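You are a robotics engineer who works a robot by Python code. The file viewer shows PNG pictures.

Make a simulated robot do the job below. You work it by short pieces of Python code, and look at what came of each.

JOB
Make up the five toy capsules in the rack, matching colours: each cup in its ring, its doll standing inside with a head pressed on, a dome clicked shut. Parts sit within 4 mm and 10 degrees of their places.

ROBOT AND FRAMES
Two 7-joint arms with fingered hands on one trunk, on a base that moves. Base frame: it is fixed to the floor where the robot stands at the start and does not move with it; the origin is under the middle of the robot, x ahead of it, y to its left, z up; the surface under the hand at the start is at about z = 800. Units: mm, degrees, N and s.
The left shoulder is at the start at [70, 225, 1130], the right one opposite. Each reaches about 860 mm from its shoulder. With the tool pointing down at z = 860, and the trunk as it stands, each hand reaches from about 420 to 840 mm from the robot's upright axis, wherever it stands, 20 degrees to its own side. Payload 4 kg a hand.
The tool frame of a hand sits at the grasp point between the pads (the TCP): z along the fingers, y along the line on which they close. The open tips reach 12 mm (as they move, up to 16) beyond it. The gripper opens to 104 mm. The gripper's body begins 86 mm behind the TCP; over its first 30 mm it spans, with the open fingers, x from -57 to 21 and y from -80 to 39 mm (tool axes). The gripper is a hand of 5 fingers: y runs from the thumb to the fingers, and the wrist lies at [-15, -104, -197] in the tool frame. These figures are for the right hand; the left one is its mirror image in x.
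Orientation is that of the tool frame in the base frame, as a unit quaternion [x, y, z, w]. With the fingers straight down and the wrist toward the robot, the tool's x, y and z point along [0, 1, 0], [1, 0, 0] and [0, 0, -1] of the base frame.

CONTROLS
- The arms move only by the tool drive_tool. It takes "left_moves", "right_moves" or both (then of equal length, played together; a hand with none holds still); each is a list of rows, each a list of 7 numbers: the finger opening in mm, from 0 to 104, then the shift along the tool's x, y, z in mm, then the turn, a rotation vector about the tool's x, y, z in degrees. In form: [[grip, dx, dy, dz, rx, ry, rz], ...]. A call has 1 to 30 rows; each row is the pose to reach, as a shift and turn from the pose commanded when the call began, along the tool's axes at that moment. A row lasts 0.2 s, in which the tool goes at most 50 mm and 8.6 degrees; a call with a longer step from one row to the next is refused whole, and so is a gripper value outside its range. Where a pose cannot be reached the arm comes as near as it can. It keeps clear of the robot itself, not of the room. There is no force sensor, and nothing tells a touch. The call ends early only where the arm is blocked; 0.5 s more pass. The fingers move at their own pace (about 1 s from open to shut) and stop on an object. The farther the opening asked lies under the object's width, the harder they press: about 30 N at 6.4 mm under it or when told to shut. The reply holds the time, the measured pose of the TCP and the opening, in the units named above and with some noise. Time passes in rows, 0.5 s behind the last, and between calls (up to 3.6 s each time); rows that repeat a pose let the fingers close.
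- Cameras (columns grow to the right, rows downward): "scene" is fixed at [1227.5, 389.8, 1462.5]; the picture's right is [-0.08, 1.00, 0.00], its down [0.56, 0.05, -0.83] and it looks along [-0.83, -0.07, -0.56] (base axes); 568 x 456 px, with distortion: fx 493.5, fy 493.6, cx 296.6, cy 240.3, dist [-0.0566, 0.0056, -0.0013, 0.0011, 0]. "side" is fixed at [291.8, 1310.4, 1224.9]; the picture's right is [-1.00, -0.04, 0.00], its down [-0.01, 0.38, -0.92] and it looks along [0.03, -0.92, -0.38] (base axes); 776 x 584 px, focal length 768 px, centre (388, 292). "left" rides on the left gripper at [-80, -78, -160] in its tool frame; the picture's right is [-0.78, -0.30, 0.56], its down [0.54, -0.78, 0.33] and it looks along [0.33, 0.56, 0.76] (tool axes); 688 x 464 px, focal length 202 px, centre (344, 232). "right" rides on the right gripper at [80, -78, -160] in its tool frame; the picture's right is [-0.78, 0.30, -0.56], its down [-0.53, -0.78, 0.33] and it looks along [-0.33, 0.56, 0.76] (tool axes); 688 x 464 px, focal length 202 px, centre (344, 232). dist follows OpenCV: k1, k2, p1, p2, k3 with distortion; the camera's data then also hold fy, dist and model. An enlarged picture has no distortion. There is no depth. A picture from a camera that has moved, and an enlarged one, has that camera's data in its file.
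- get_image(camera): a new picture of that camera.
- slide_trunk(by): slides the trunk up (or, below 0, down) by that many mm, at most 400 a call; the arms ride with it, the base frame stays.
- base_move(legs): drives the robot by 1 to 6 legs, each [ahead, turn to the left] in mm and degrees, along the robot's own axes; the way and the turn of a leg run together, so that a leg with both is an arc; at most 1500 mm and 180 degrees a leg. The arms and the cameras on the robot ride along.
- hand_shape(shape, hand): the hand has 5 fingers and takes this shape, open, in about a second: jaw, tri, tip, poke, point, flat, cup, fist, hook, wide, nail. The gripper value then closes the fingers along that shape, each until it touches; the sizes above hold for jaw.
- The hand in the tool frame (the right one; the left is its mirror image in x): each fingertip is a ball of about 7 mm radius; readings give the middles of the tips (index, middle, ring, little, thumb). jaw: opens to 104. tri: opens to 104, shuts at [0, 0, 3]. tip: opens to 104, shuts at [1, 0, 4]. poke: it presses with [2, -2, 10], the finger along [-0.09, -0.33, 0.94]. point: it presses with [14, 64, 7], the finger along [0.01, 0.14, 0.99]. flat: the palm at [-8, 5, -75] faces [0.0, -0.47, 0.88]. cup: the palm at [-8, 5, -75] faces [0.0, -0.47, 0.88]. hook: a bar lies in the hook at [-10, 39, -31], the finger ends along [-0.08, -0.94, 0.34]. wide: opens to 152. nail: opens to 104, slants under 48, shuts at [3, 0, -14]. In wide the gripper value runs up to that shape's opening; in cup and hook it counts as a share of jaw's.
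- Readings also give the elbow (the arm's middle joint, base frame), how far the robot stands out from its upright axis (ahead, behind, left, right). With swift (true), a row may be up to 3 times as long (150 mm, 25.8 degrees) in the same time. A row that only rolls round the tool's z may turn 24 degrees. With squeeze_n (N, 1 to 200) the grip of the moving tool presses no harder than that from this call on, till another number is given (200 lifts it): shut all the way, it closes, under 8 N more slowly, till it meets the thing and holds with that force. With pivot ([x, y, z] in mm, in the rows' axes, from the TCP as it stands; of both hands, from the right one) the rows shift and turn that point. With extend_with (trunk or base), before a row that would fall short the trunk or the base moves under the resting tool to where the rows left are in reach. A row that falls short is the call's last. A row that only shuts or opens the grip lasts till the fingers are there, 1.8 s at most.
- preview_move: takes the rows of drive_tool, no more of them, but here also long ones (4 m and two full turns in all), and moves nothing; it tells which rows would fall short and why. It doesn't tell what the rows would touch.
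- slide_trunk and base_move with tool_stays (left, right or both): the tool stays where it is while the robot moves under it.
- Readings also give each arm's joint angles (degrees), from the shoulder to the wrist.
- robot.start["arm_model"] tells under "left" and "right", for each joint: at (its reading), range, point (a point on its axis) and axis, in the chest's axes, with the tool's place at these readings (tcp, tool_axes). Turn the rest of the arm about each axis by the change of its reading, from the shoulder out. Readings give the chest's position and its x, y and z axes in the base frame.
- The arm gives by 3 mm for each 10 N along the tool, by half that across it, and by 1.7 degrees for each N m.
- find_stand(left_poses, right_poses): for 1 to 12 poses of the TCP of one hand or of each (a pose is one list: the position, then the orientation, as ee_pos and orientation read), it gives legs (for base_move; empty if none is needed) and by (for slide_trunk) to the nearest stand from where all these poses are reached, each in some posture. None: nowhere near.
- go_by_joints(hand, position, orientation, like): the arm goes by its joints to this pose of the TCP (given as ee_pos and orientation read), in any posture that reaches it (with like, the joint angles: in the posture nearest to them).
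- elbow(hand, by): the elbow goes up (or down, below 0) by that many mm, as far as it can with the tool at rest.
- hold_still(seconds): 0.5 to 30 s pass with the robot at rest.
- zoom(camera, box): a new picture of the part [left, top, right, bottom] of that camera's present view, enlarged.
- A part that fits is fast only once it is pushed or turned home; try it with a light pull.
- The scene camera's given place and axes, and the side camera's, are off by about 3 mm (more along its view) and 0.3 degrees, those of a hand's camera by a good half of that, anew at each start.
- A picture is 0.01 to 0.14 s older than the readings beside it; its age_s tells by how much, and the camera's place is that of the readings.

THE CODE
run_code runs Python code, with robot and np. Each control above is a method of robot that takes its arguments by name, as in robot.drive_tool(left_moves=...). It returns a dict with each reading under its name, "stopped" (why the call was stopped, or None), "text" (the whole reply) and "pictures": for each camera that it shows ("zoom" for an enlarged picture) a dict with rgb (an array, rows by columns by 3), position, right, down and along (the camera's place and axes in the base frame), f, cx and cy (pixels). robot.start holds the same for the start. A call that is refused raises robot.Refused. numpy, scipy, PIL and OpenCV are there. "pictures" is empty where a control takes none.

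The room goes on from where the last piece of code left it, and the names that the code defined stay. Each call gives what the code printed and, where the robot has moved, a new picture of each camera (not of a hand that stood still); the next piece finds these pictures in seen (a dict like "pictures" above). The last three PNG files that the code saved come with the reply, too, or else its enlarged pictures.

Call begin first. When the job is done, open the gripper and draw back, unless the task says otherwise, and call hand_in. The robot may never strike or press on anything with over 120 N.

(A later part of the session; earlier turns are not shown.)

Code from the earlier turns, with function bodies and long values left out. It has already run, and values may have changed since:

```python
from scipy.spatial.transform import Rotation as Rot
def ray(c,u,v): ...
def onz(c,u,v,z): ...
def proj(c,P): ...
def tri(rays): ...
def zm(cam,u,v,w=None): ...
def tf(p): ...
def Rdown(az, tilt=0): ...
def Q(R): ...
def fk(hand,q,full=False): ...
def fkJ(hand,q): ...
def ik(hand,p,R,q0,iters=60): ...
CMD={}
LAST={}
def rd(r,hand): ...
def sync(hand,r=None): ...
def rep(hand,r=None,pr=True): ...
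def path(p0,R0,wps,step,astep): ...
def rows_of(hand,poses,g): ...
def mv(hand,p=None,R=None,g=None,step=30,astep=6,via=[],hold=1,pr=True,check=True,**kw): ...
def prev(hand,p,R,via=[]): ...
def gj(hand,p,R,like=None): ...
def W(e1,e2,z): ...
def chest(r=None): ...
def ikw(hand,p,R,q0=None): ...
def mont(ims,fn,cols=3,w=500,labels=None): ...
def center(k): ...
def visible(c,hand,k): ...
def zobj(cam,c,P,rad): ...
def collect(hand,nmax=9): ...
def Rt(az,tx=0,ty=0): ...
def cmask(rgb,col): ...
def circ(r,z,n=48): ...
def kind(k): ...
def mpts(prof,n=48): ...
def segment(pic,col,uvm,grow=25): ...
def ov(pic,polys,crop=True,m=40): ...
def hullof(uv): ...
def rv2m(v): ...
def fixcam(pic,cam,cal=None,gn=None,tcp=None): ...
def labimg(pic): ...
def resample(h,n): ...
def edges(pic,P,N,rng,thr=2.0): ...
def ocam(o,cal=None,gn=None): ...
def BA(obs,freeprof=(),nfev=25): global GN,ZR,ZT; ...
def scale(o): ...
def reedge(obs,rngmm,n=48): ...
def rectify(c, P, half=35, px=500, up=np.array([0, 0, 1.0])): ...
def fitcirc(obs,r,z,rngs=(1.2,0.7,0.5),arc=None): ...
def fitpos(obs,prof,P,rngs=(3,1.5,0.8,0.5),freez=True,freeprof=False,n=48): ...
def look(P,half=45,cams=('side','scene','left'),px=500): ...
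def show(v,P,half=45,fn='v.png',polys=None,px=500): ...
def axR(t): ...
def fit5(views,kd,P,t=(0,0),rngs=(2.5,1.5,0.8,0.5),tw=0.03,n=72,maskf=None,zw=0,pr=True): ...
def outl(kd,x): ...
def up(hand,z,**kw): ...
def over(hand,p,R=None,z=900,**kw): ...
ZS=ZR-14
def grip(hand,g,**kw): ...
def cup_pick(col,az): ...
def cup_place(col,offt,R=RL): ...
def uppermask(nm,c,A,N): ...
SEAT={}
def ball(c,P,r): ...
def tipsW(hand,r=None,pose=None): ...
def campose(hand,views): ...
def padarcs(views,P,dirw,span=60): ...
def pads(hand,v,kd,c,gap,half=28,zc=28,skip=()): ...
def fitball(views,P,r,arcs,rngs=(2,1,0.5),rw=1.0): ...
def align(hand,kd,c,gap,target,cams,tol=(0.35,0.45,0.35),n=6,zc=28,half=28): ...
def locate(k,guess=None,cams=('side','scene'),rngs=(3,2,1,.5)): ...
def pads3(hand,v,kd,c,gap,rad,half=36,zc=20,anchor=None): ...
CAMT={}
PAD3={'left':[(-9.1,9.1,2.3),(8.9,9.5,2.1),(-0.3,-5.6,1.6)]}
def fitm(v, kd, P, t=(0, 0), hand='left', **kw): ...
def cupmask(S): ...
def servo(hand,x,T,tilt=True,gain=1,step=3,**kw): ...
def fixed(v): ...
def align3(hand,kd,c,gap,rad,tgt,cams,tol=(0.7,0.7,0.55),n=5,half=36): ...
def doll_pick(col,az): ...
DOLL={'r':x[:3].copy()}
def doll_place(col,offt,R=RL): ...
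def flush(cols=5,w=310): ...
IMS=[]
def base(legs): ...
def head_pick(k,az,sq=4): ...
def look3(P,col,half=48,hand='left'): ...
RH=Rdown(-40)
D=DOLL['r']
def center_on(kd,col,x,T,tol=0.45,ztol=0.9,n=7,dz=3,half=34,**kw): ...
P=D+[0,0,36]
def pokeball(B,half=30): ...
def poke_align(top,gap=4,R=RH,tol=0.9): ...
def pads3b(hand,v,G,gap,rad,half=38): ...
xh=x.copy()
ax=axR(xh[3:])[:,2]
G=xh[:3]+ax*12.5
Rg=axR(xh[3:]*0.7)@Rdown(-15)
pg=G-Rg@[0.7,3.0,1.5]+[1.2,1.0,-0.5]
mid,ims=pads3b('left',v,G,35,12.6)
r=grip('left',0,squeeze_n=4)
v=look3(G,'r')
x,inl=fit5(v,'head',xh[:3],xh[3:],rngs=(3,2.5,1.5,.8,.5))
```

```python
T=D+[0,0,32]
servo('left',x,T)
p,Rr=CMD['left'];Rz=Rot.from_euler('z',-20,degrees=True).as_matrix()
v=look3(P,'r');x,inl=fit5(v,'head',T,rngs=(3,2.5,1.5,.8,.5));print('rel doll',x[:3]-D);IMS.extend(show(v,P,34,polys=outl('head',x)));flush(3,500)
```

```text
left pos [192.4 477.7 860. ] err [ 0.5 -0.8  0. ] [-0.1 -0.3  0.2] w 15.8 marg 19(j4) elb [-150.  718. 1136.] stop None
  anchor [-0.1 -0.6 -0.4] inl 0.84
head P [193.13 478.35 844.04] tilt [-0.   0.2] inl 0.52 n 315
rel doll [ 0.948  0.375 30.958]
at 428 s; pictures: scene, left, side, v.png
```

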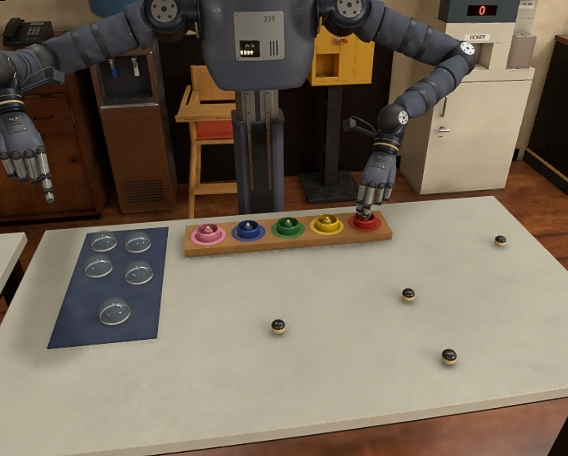

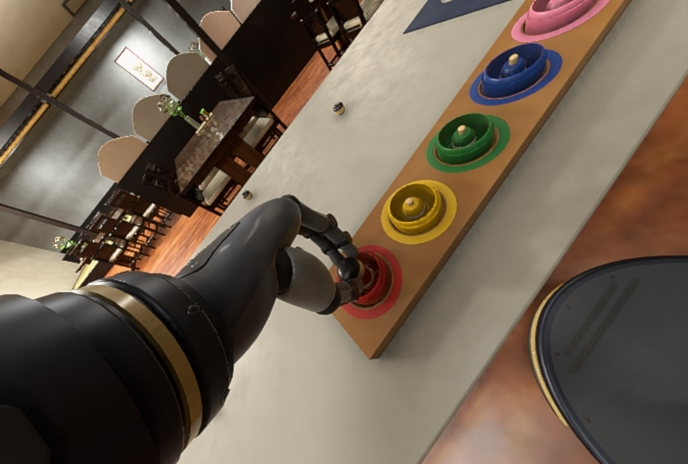

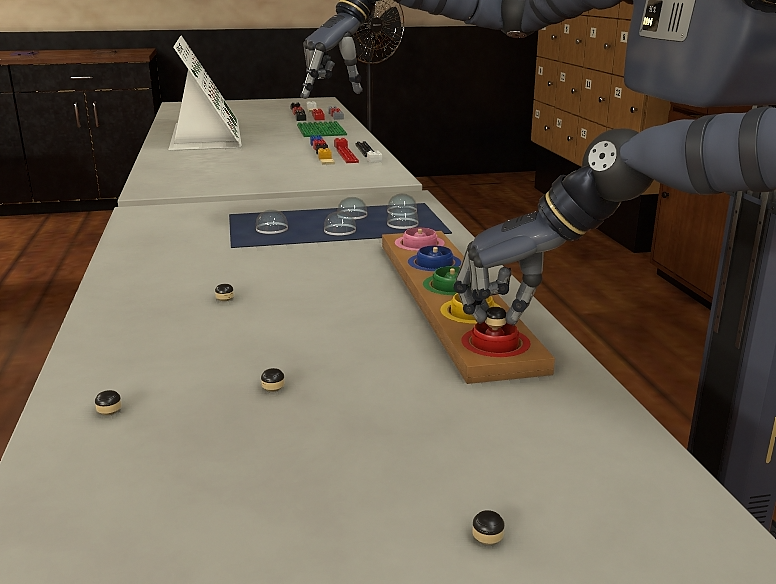

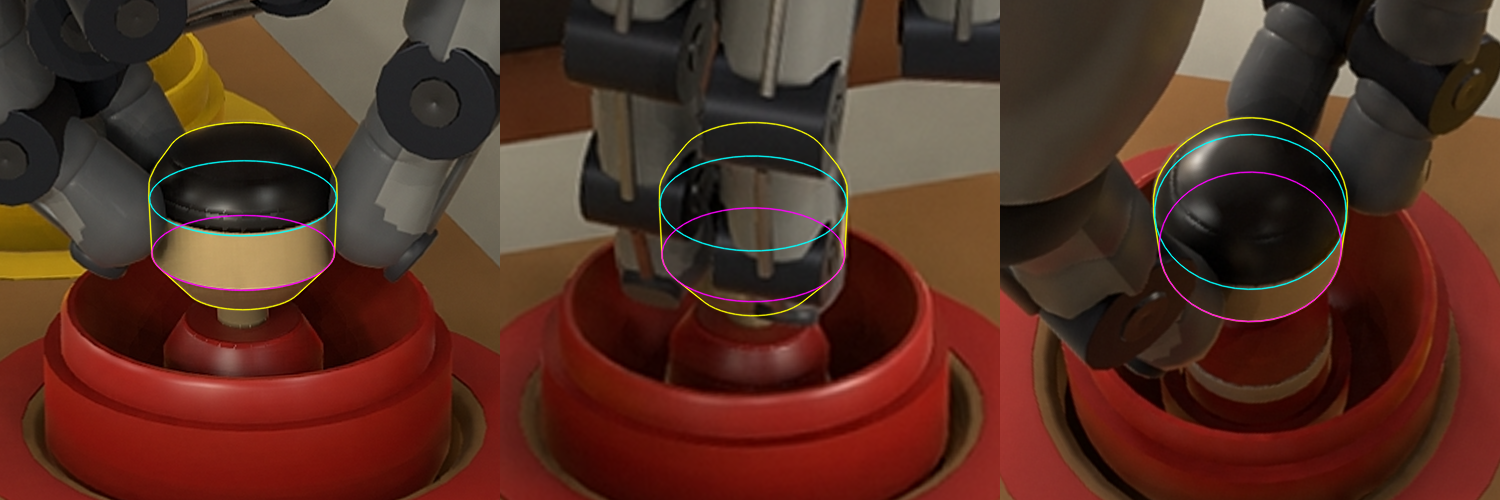

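```python
def headz(col,x,tag='',half=34):
    D=DOLL[col];P=D+[0,0,36];v=look3(P,col);x,inl=fit5(v,'head',x[:3],x[3:],rngs=(4,2.5,1.5,.8,.5),pr=False,tw=0.05)
    print(tag,'head rel doll',(x[:3]-D).round(2),'tilt',x[3:].round(1),'inl %.2f'%inl,'w',LAST['r']['left_width']);IMS.extend(show(v,P,half,polys=outl('head',x)));return x
r=grip('left',0,squeeze_n=18);LAST['r']=robot.hold_still(seconds=1);x=headz('r',x,'squeezed')
for d in [2,2,2]:
    mv('left',CMD['left'][0]-[0,0,d],step=1,hold=1);x=headz('r',x)
flush(6,260)
```

```text
left pos [192.3 477.8 859.6] err [ 0.4 -0.7 -0.4] [ 0.  -0.4  0.1] w 17.1 marg 19(j4) elb [-150.  718. 1136.] stop None
  anchor [-0.1 -0.6 -0.4] inl 0.87
squeezed head rel doll [ 0.79 -0.31 31.18] tilt [-0.6  2.8] inl 0.54 w 14.4
left pos [190.7 477.9 858.6] err [-1.2 -0.6  0.6] [-0.1 -0.3  0.1] w 14.4 marg 19(j4) elb [-152.  720. 1136.] stop None
  anchor [-1.4  1.2 -0. ] inl 0.84
 head rel doll [ 0.18 -0.63 30.75] tilt [0.  2.5] inl 0.55 w 14.4
left pos [190.3 476.6 857.5] err [-1.6 -1.9  1.5] [-0.  -0.5 -0. ] w 14.5 marg 19(j4) elb [-152.  715. 1133.] stop None
  anchor [-0.4  0.8 -0.4] inl 0.80
 head rel doll [ 0.66 -0.9  30.21] tilt [0.8 1. ] inl 0.52 w 14.5
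left pos [191.3 477.4 857.6] err [-0.6 -1.1  3.6] [-0.1 -0.4  0.1] w 15.0 marg 19(j4) elb [-153.  715. 1134.] stop None
  anchor [-0.5  0.3 -1.2] inl 0.83
 head rel doll [ 0.91 -0.72 29.17] tilt [-0.2  0.8] inl 0.50 w 15.0
at 432 s; pictures: scene, side, v.png
```

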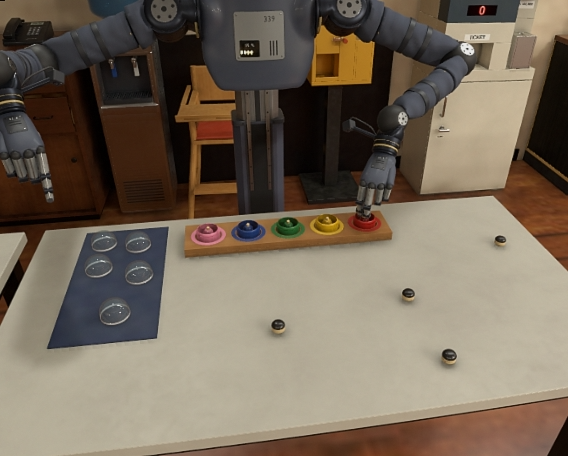

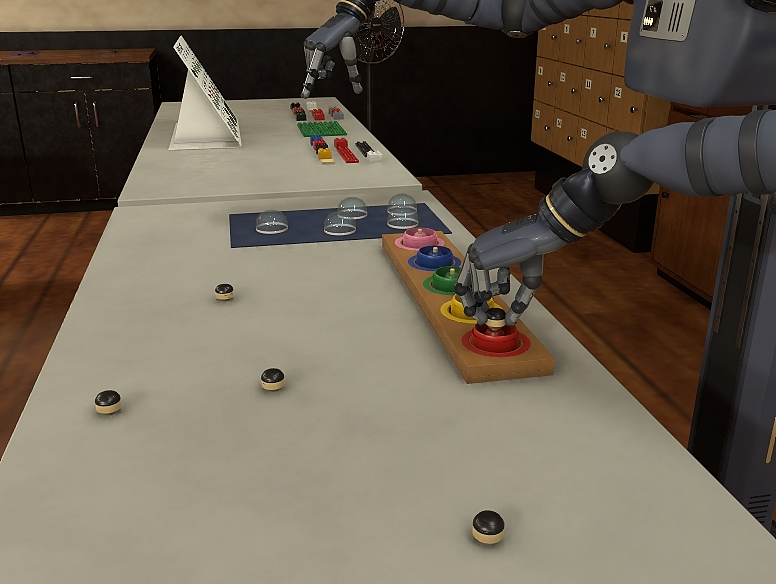

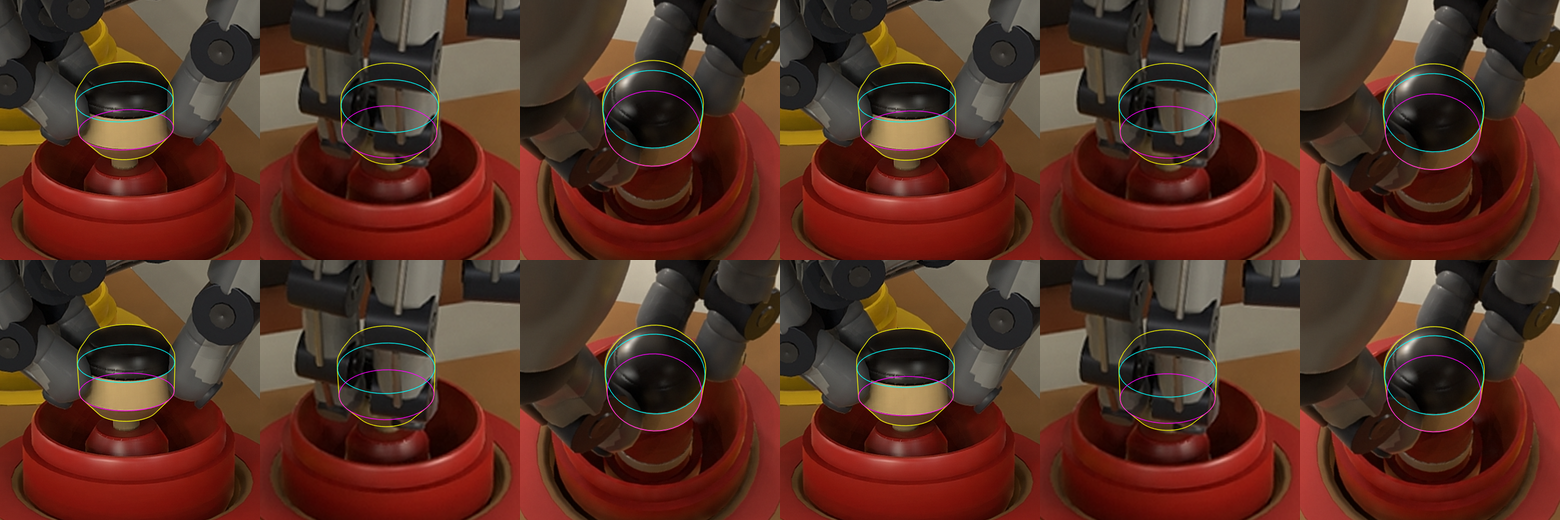

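```python
for d in [2,2,2,2]:
    mv('left',CMD['left'][0]-[0,0,d],step=1,hold=1,check=False);x=headz('r',x)
    if x[2]-D[2]<26.3 or np.abs(x[3:]).max()>6: break
flush(6,260)
```

```text
left pos [190.7 476.6 857.1] err [-1.2 -1.9  5.1] [-0.  -0.7  0.1] w 15.0 marg 19(j4) elb [-153.  715. 1134.] stop None
  anchor [-0.3 -0.3 -0.5] inl 0.90
 head rel doll [ 0.83 -0.7  28.22] tilt [0.  0.3] inl 0.49 w 15.0
left pos [190.8 475.9 855. ] err [-1.1 -2.6  5. ] [-0.1 -0.4 -0. ] w 15.1 marg 20(j4) elb [-151.  717. 1132.] stop None
  anchor [-0.1 -0.5  0. ] inl 0.88
 head rel doll [ 0.56 -0.8  25.55] tilt [0.3 0.5] inl 0.50 w 15.1
at 433 s; pictures: scene, left, side, v.png
```

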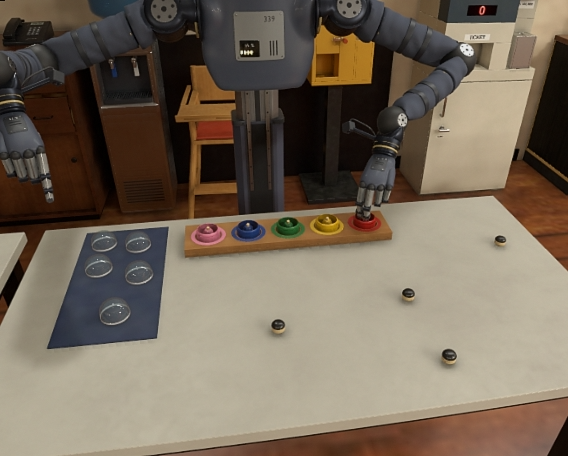

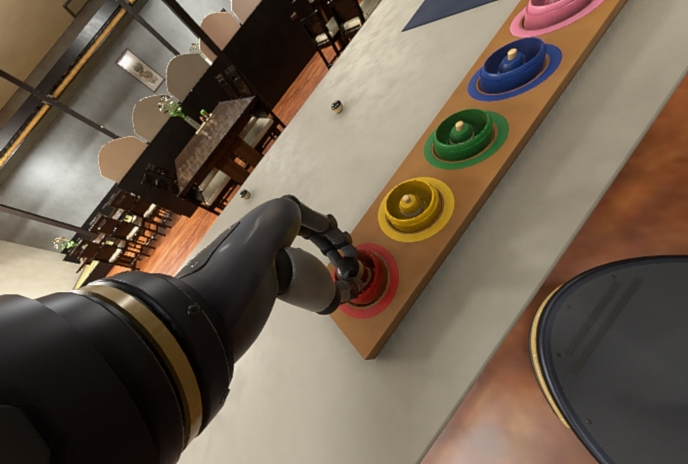

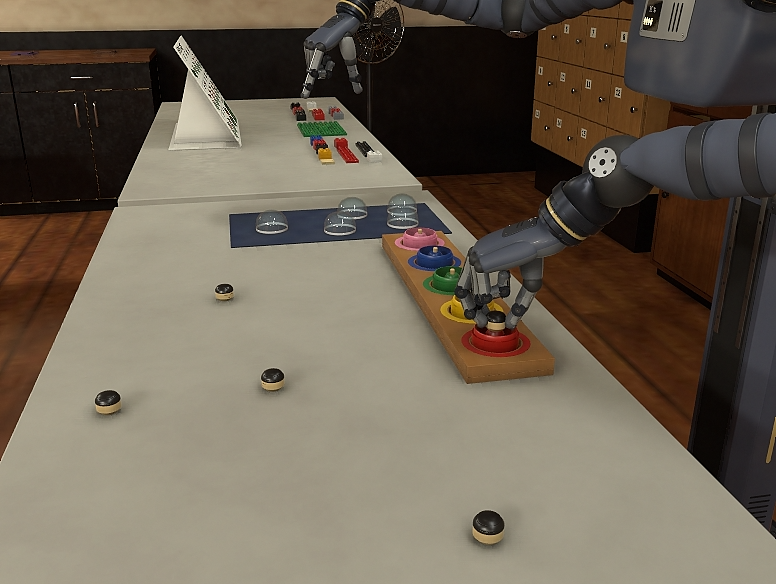

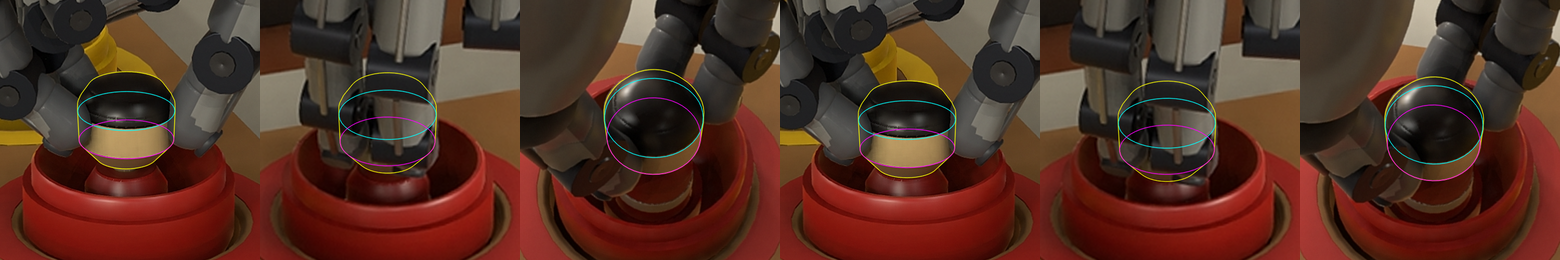

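```python
mv('left',CMD['left'][0]+[0,0,5],step=1,hold=1);x=headz('r',x,'unloaded',26)
mv('left',CMD['left'][0]+[0,0,3.5],step=1,hold=1);x=headz('r',x,'lifted',26)
flush(3,500)
```

```text
left pos [191.  477.8 856.3] err [-0.9 -0.7  1.3] [-0.2 -0.5  0.3] w 15.0 marg 19(j4) elb [-150.  715. 1135.] stop None
  anchor [-0.6  0.6 -0.3] inl 0.86
unloaded head rel doll [ 1.02 -0.31 27.76] tilt [0.1 0.1] inl 0.48 w 15.0
left pos [191.4 476.9 859.5] err [-0.5 -1.6  1. ] [-0.1 -0.4  0.3] w 14.9 marg 19(j4) elb [-151.  714. 1136.] stop None
  anchor [ 0.4 -0.3  1.1] inl 0.85
lifted head rel doll [ 1.07 -0.74 30.28] tilt [-0.7 -0.1] inl 0.58 w 14.9
at 436 s; pictures: scene, left, side, v.png
```

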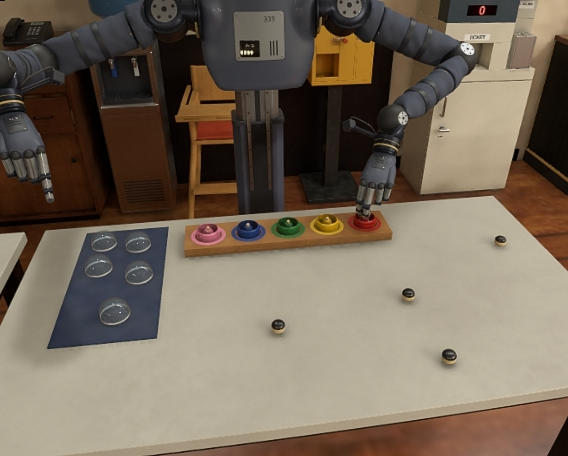

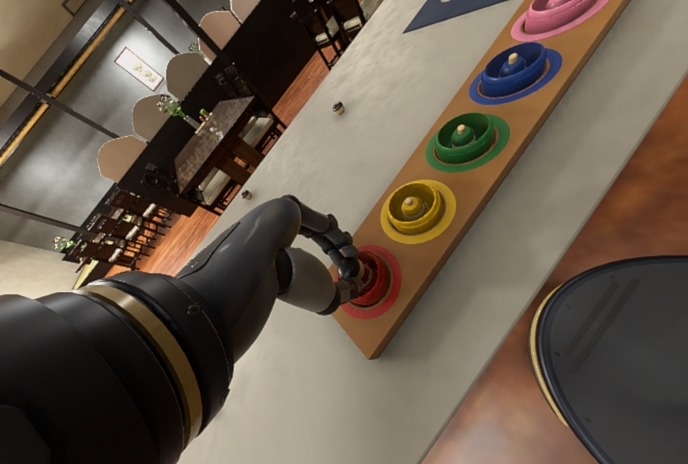

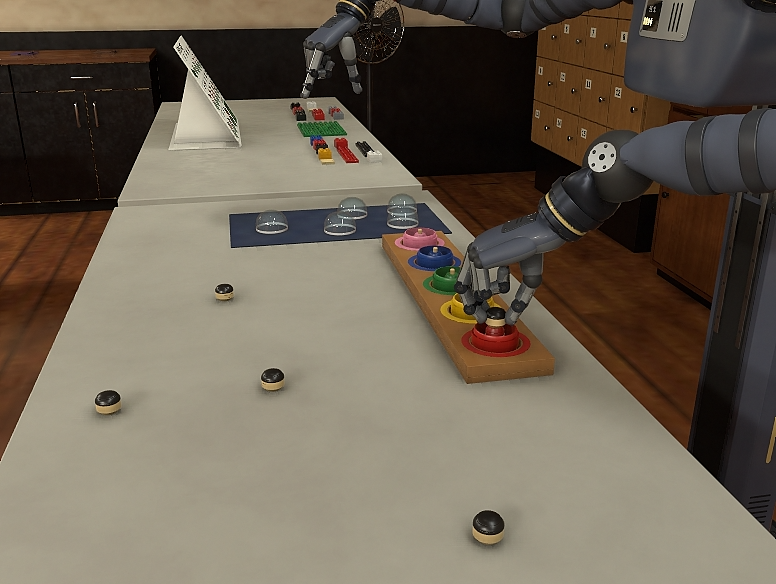

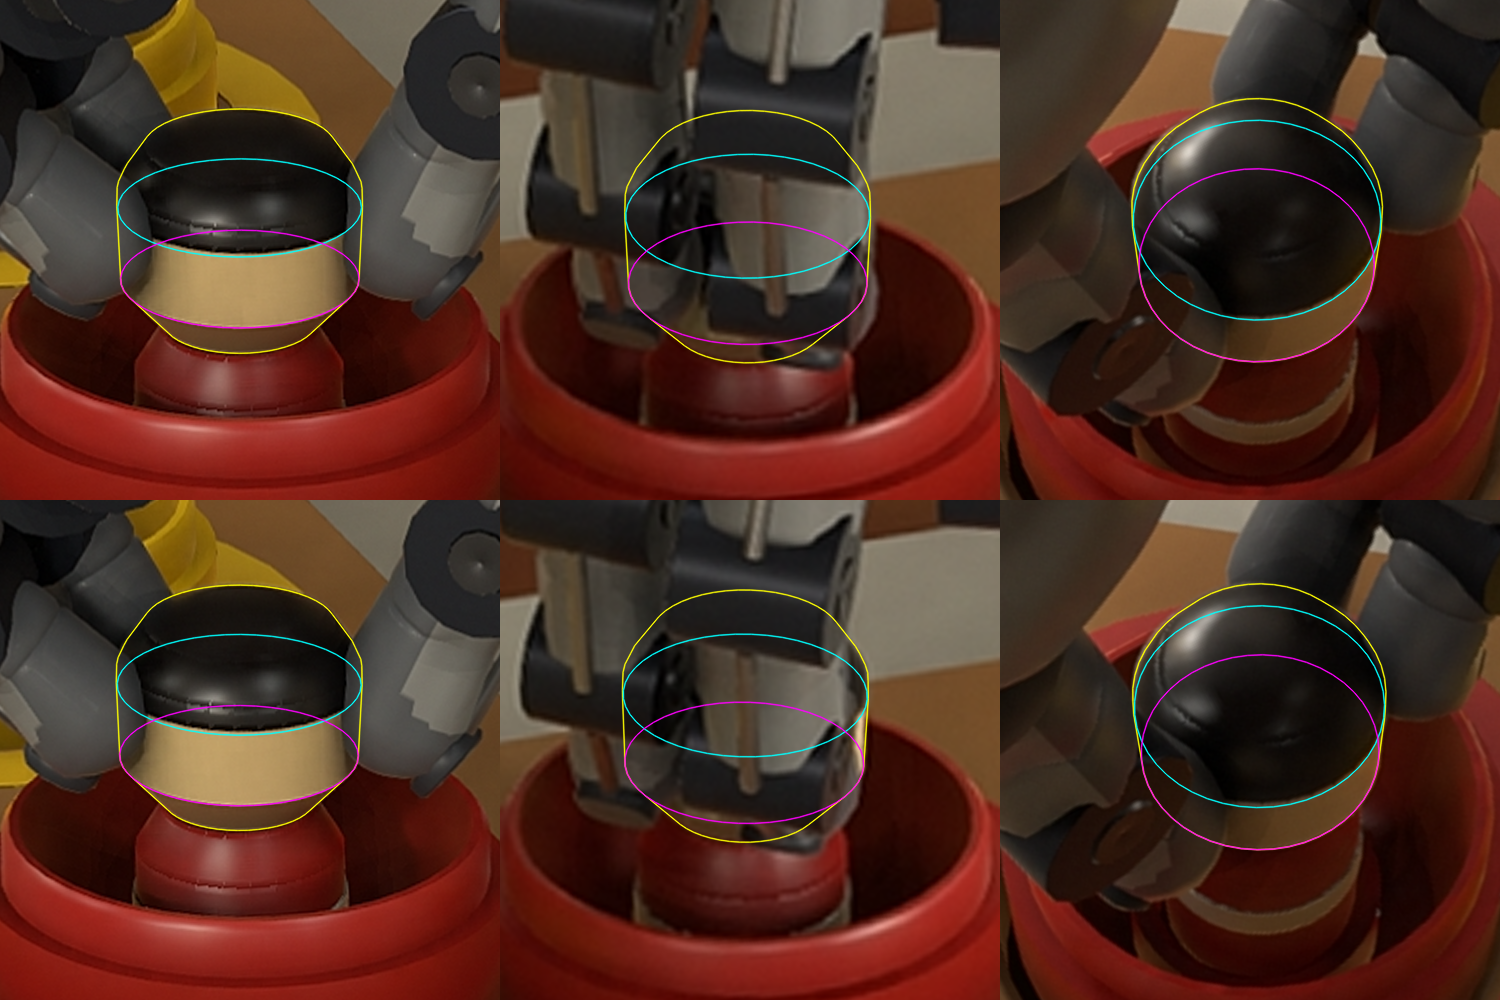

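```python
mv('left',CMD['left'][0]+[-0.4,0.4,-4],step=1,hold=1)
grip('left',0,squeeze_n=3);grip('left',29)
p,Rr=CMD['left'];mv('left',p+[0,0,20],step=4);mv('left',p+[0,0,55],RH,step=10,astep=4)
x=headz('r',np.r_[D+[0.5,-0.3,26],0,0],'released');flush(3,500)
```

```text
left pos [190.5 476.7 855.7] err [-1.  -2.2  1.2] [-0.1 -0.3  0.1] w 14.5 marg 19(j4) elb [-154.  716. 1134.] stop None
left pos [190.5 476.5 855.9] err [-1.  -2.4  1.4] [-0.1 -0.3  0. ] w 15.1 marg 19(j4) elb [-154.  716. 1134.] stop None
left pos [190.5 476.7 855.7] err [-1.  -2.2  1.2] [-0.1 -0.3  0.1] w 30.1 marg 19(j4) elb [-154.  716. 1134.] stop None
left pos [190.7 477.8 875.2] err [-0.8 -1.1  0.7] [-0.1 -0.3  0. ] w 30.2 marg 17(j4) elb [-151.  719. 1144.] stop None
left pos [191.1 477.5 910.8] err [-0.4 -1.4  1.3] [-0.4 -0.6  0.1] w 30.2 marg 20(j4) elb [-136.  724. 1169.] stop None
  anchor [-0.2  0.2  0.1] inl 0.87
released head rel doll [ 0.08 -1.2  26.  ] tilt [ 0.5 -1.5] inl 0.69 w 30.2
at 443 s; pictures: scene, left, side, v.png
```

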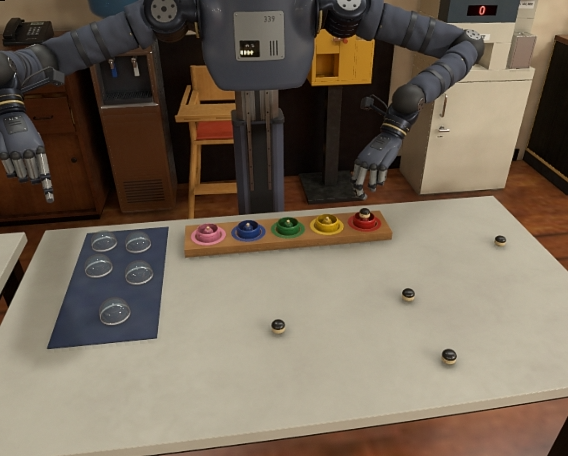

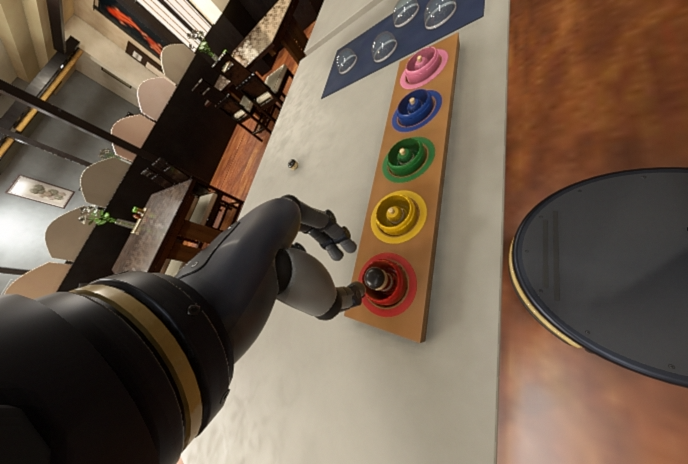

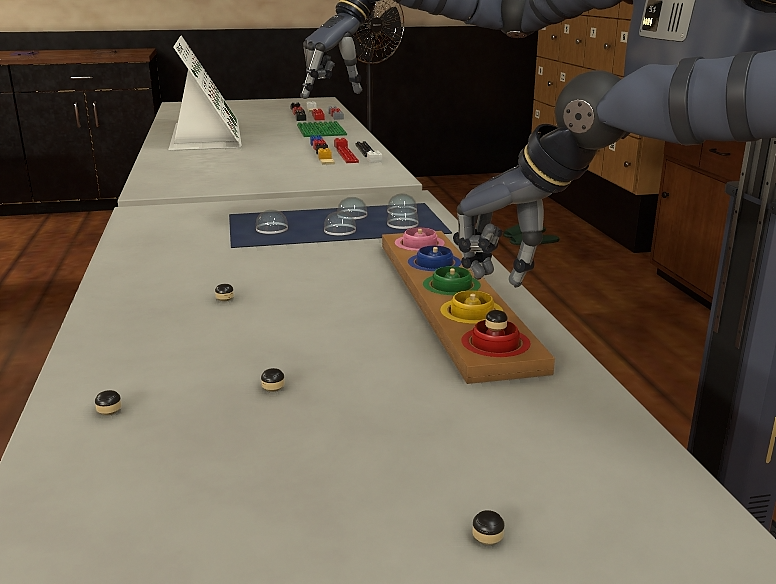

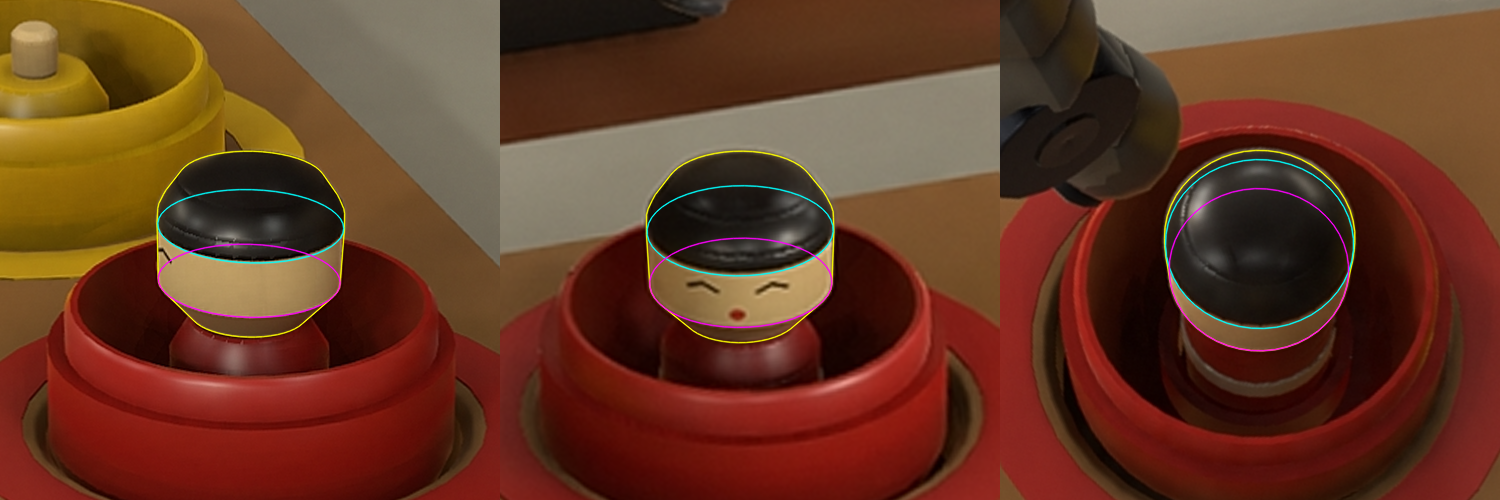

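```python
def relocate_doll(col):
    S=SEAT[col];P=S+[0,0,25];v=look(P,42,('side','scene'));x,inl=fit5(v,'doll',DOLL[col],maskf=cupmask(S),tw=0.3,pr=False);assert inl>0.55 and np.abs(x[:3]-DOLL[col]).max()<2,(x,inl);DOLL[col]=x[:3]+axR(x[3:])[:,2]*[30,30,0]
def head_place(col,offt,R=RH):
    D=DOLL[col];T=D+[0,0,39]
    over('left',T+R@offt,R,z=905,step=20,hold=2)
    P=D+[0,0,40];v=look3(P,col);x,inl=fit5(v,'head',T,rngs=(3.5,2.5,1.5,.8,.5));print('err',x[:3]-T)
    IMS.extend(show(v,P,34,polys=outl('head',x)));assert inl>0.45 and np.abs(x[3:]).max()<7
    T=D+[0,0,34.8]
    if np.abs(x[3:]).max()>2.5:
        servo('left',x,T+[0,0,1],pr=False);v=look3(P,col);x,inl=fit5(v,'head',T+[0,0,1]);assert inl>0.45
    x,v=center_on('head',col,x,T,tol=0.75,ztol=1.0,n=8)
    mv('left',CMD['left'][0]+np.r_[(D-x[:3])[:2]*0.5,D[2]+31.0-x[2]],step=1,hold=1);x=headz(col,np.r_[x[:2],D[2]+31.3,x[3:]],'on peg')
    assert x[2]-D[2]<32.8 and np.abs(x[3:]).max()<5
    r=grip('left',0,squeeze_n=18);LAST['r']=robot.hold_still(seconds=1);x=headz(col,x,'squeezed')
    z0=CMD['left'][0][2]-(x[2]-D[2]-31)
    for d in [3,3,2,2,2,1.5,1.5]:
        mv('left',CMD['left'][0]-[0,0,d],step=1,hold=1,check=False);x=headz(col,x,'push')
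        assert np.abs(x[3:]).max()<7
        if x[2]-D[2]<26.1: break
    else: raise RuntimeError('not home')
    up('left',z0-1.5,step=1,hold=1);x=headz(col,np.r_[x[:2],D[2]+29,x[3:]],'pull',26)
    mv('left',CMD['left'][0]+np.r_[(D-x[:3])[:2]*0.5,D[2]+26.2-x[2]],step=1,hold=1)
    grip('left',0,squeeze_n=3,pr=False);grip('left',29,pr=False)
    p,Rr=CMD['left'];mv('left',p+[0,0,20],step=4,pr=False);mv('left',p+[0,0,55],R,step=10,astep=4)
    x=headz(col,np.r_[D+[0,0,26],0,0],'released');HEAD[col]=x
HEAD={'r':x}
try:
    o_=head_pick('h1',-15);relocate_doll('y');head_place('y',o_)
finally: flush(8,195)
```

```text
left pos [224.6 800.  851.5] err [-1.9 -0.3  0.5] [-0.3 -0.5  0. ] w 36.1 marg 48(j5) elb [-137.  722. 1164.] stop None
left pos [224.9 798.9 817.1] err [-1.6 -1.4 -0.4] [-0.3 -0.4  0. ] w 36.1 marg 47(j5) elb [-125.  717. 1146.] stop None
d [-0.3  1.   0.4] inl 0.82 idx [-12.   24.  -13.2] mid [  6.   23.9 -12.5] thb [ -2.9 -26.3 -13.3] tool [-9.6 27.   1.3] [ 8.4 26.9  2. ] [ -0.5 -23.4   1.2] => [ -2.95   0.39 -13.08]
d [-1.1  0.1 -0.5] inl 0.82 idx [-10.8  23.9 -12.2] mid [  7.1  23.7 -11.6] thb [ -1.9 -26.6 -12.3] tool [-9.4 27.1  1.6] [ 8.5 26.9  2.1] [ -0.5 -23.4   1.4] => [ -1.88   0.15 -12.08]
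left pos [225.6 800.  815.8] err [-1.6 -1.9 -0.6] [-0.3 -0.4  0. ] w 17.9 marg 47(j5) elb [-126.  717. 1144.] stop None
left pos [225.3 800.7 824.5] err [-1.9 -1.2  0.1] [-0.3 -0.4  0. ] w 18.1 marg 47(j5) elb [-127.  719. 1150.] stop None
  handcam tilt [-2.2  2.6] inl 0.73
head P [226.34 802.83 809.78] tilt [-0.5 -0.2] inl 0.60
[ -0.679   1.077 -14.651]
left pos [211.9 385.4 870.3] err [-1.9 -0.2  3.7] [-0.2 -0.5  0.1] w 18.1 marg 22(j4) elb [ -72.  692. 1100.] stop None
  anchor [ 0.5 -0.7 -0.5] inl 0.89
head P [214.42 385.84 855.56] tilt [-1.   0.2] inl 0.63 n 308
err [ 1.055 -0.974  3.578]
  anchor [-0.   0.7 -0.3] inl 0.85
head P [213.86 387.4  846.56] tilt [-0.9  0.4] inl 0.62 n 304
err [ 0.493  0.59  -1.221]
  anchor [ 0.3  0.8 -0.7] inl 0.84
head P [214.17 387.49 847.02] tilt [-0.2  0.4] inl 0.60 n 310
err [ 0.802  0.676 -0.758]
  anchor [ 0.4 -0.9  0.7] inl 0.84
head P [213.35 387.4  847.23] tilt [-0.6  0.6] inl 0.63 n 314
err [-0.015  0.587 -0.551]
left pos [212.4 384.  858.7] err [ 0.9 -1.1  1.3] [-0.1 -0.4  0.1] w 18.1 marg 23(j4) elb [ -67.  687. 1095.] stop None
  anchor [-0.9  0.4  0. ] inl 0.83
on peg head rel doll [ 0.14 -0.14 32.17] tilt [ 0.6 -0.9] inl 0.63 w 18.1
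left pos [212.1 384.1 858.3] err [ 0.6 -1.   0.9] [-0.1 -0.3  0.1] w 17.4 marg 23(j4) elb [ -67.  687. 1095.] stop None
  anchor [-1.   0.4  0. ] inl 0.84
squeezed head rel doll [ 0.52 -0.19 32.02] tilt [-0.2 -0.7] inl 0.64 w 16.0
left pos [210.8 384.9 857.3] err [-0.7 -0.2  2.9] [-0.1 -0.4  0.2] w 15.6 marg 23(j4) elb [ -72.  690. 1098.] stop None
  anchor [-0.9 -0.3 -0.8] inl 0.84
push head rel doll [-0.18  0.17 30.63] tilt [ 1.3 -0.6] inl 0.64 w 15.6
left pos [210.5 384.6 855.9] err [-1.  -0.5  4.5] [-0.1 -0.6  0.2] w 15.5 marg 24(j4) elb [ -70.  689. 1094.] stop None
  anchor [-1.  -0.2 -1.2] inl 0.85
push head rel doll [ 0.22  0.   29.28] tilt [ 2.  -0.7] inl 0.60 w 15.5
left pos [212.5 383.6 855.3] err [ 1.  -1.5  5.9] [-0.1 -0.6  0.1] w 15.6 marg 24(j4) elb [ -69.  686. 1096.] stop None
  anchor [-0.1  0.6 -0.2] inl 0.86
push head rel doll [ 0.71 -0.26 28.06] tilt [ 2.1 -0.8] inl 0.58 w 15.6
left pos [211.7 381.6 852.2] err [ 0.2 -3.5  4.8] [-0.2 -0.5  0.1] w 15.5 marg 24(j4) elb [ -72.  690. 1094.] stop None
  anchor [ 0.  -0.5 -0.7] inl 0.83
push head rel doll [ 1.25 -0.48 25.56] tilt [ 1.  -0.7] inl 0.60 w 15.5
left pos [211.7 383.6 855.8] err [ 0.2 -1.5  0.9] [-0.2 -0.4  0.1] w 13.8 marg 24(j4) elb [ -67.  690. 1098.] stop None
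  anchor [ 0.1 -0.3 -0.1] inl 0.84
pull head rel doll [ 1.18  0.66 29.13] tilt [ 0.9 -0.4] inl 0.65 w 13.8
left pos [210.3 384.3 853.6] err [-0.6 -0.5  1.7] [-0.2 -0.4  0.1] w 14.0 marg 24(j4) elb [ -71.  688. 1096.] stop None
left pos [208.5 384.4 907.5] err [-2.4 -0.4  0.6] [-0.2 -0.4  0.1] w 28.2 marg 18(j4) elb [ -65.  702. 1118.] stop None
  anchor [ 0.9 -1.  -0.2] inl 0.90
released head rel doll [-0.47  0.37 25.98] tilt [0.5 0.3] inl 0.63 w 28.2
at 476 s; pictures: scene, left, side, v.png
```

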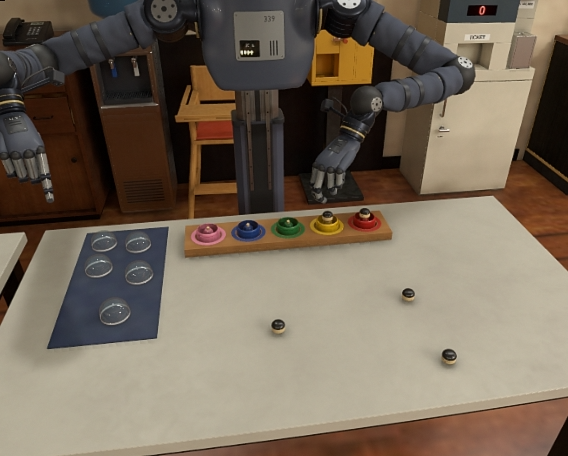

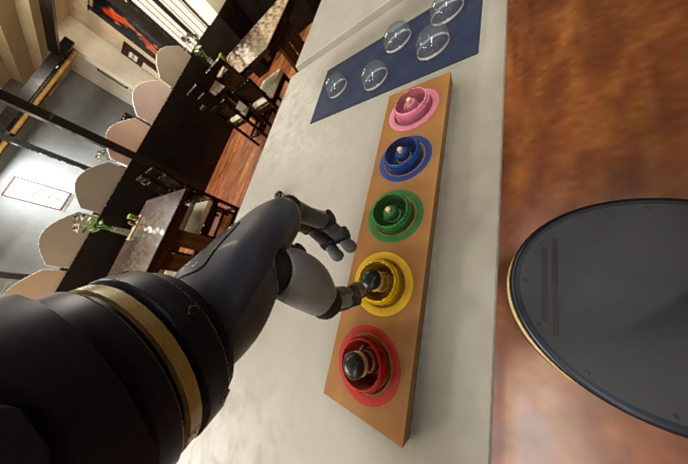

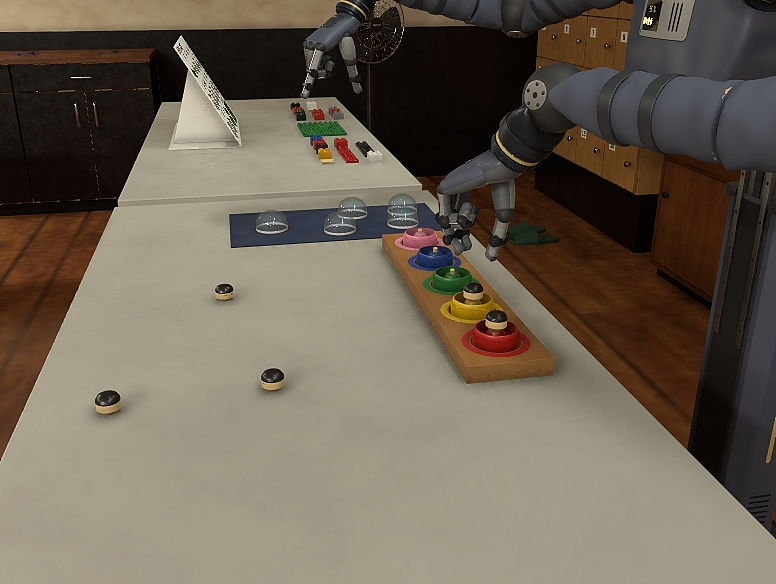

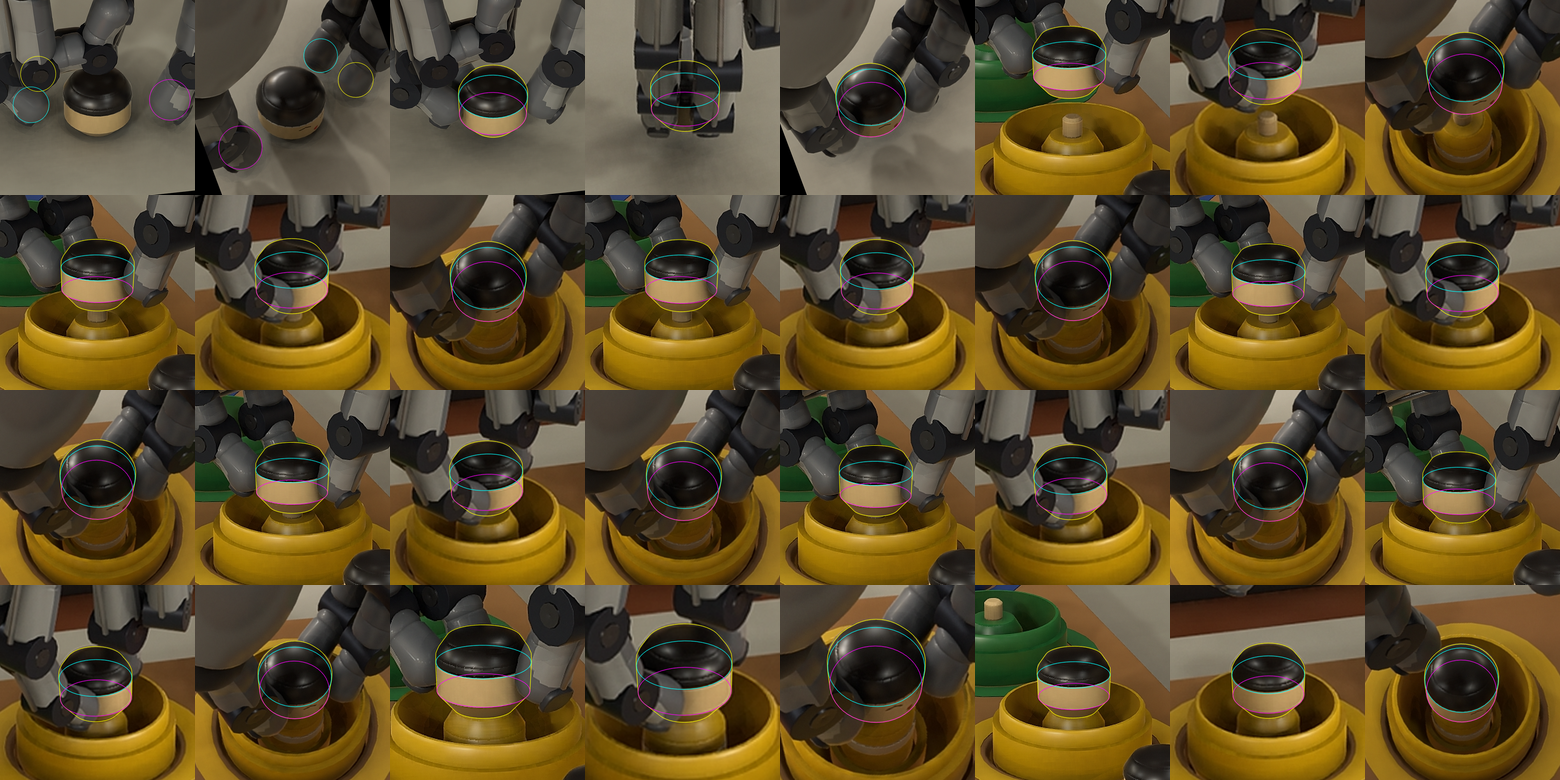

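```python
try:
    o_=head_pick('h3',-15);relocate_doll('p');head_place('p',o_)
finally: flush(8,195)
```

```text
left pos [443.  558.5 855.2] err [-0.8 -0.4  4.2] [ 0.1 -0.7  0.3] w 35.0 marg 60(j2) elb [  39.  637. 1103.] stop None
left pos [442.6 557.6 820.5] err [-1.2 -1.3  3. ] [ 0.1 -0.7  0.3] w 35.0 marg 57(j4) elb [  45.  625. 1092.] stop None
d [-0.  -1.6  0.3] inl 0.81 idx [-11.3  24.1 -16.2] mid [  6.3  24.7 -16.8] thb [ -2.6 -25.8 -16.8] tool [-8.4 27.5  1.9] [ 9.3 28.   1.3] [  0.3 -22.5   1.3] => [ -2.57   0.85 -16.66]
Traceback (most recent call last):
  File "code67", line 2, in <module>
    o_=head_pick('h3',-15);relocate_doll('p');head_place('p',o_)
  File "code50", line 6, in head_pick
    e,ims=align3('left','head',c,36,12.6,(-1.2,0.6,-12.0),('side','left'),half=36);IMS.extend(ims);assert np.abs(e).max()<1.2,e
          ~~~~~~^^^^^^^^^^^^^^^^^^^^^^^^^^^^^^^^^^^^^^^^^^^^^^^^^^^^^^^^^^^^^^^^^^
  File "code43", line 6, in align3
    assert np.abs(e).max()<4.5,e
           ^^^^^^^^^^^^^^^^^^^
AssertionError: [-1.372  0.247 -4.656]
at 481 s; pictures: scene, left, side, 1140_zoom.png, 1142_zoom.png
```

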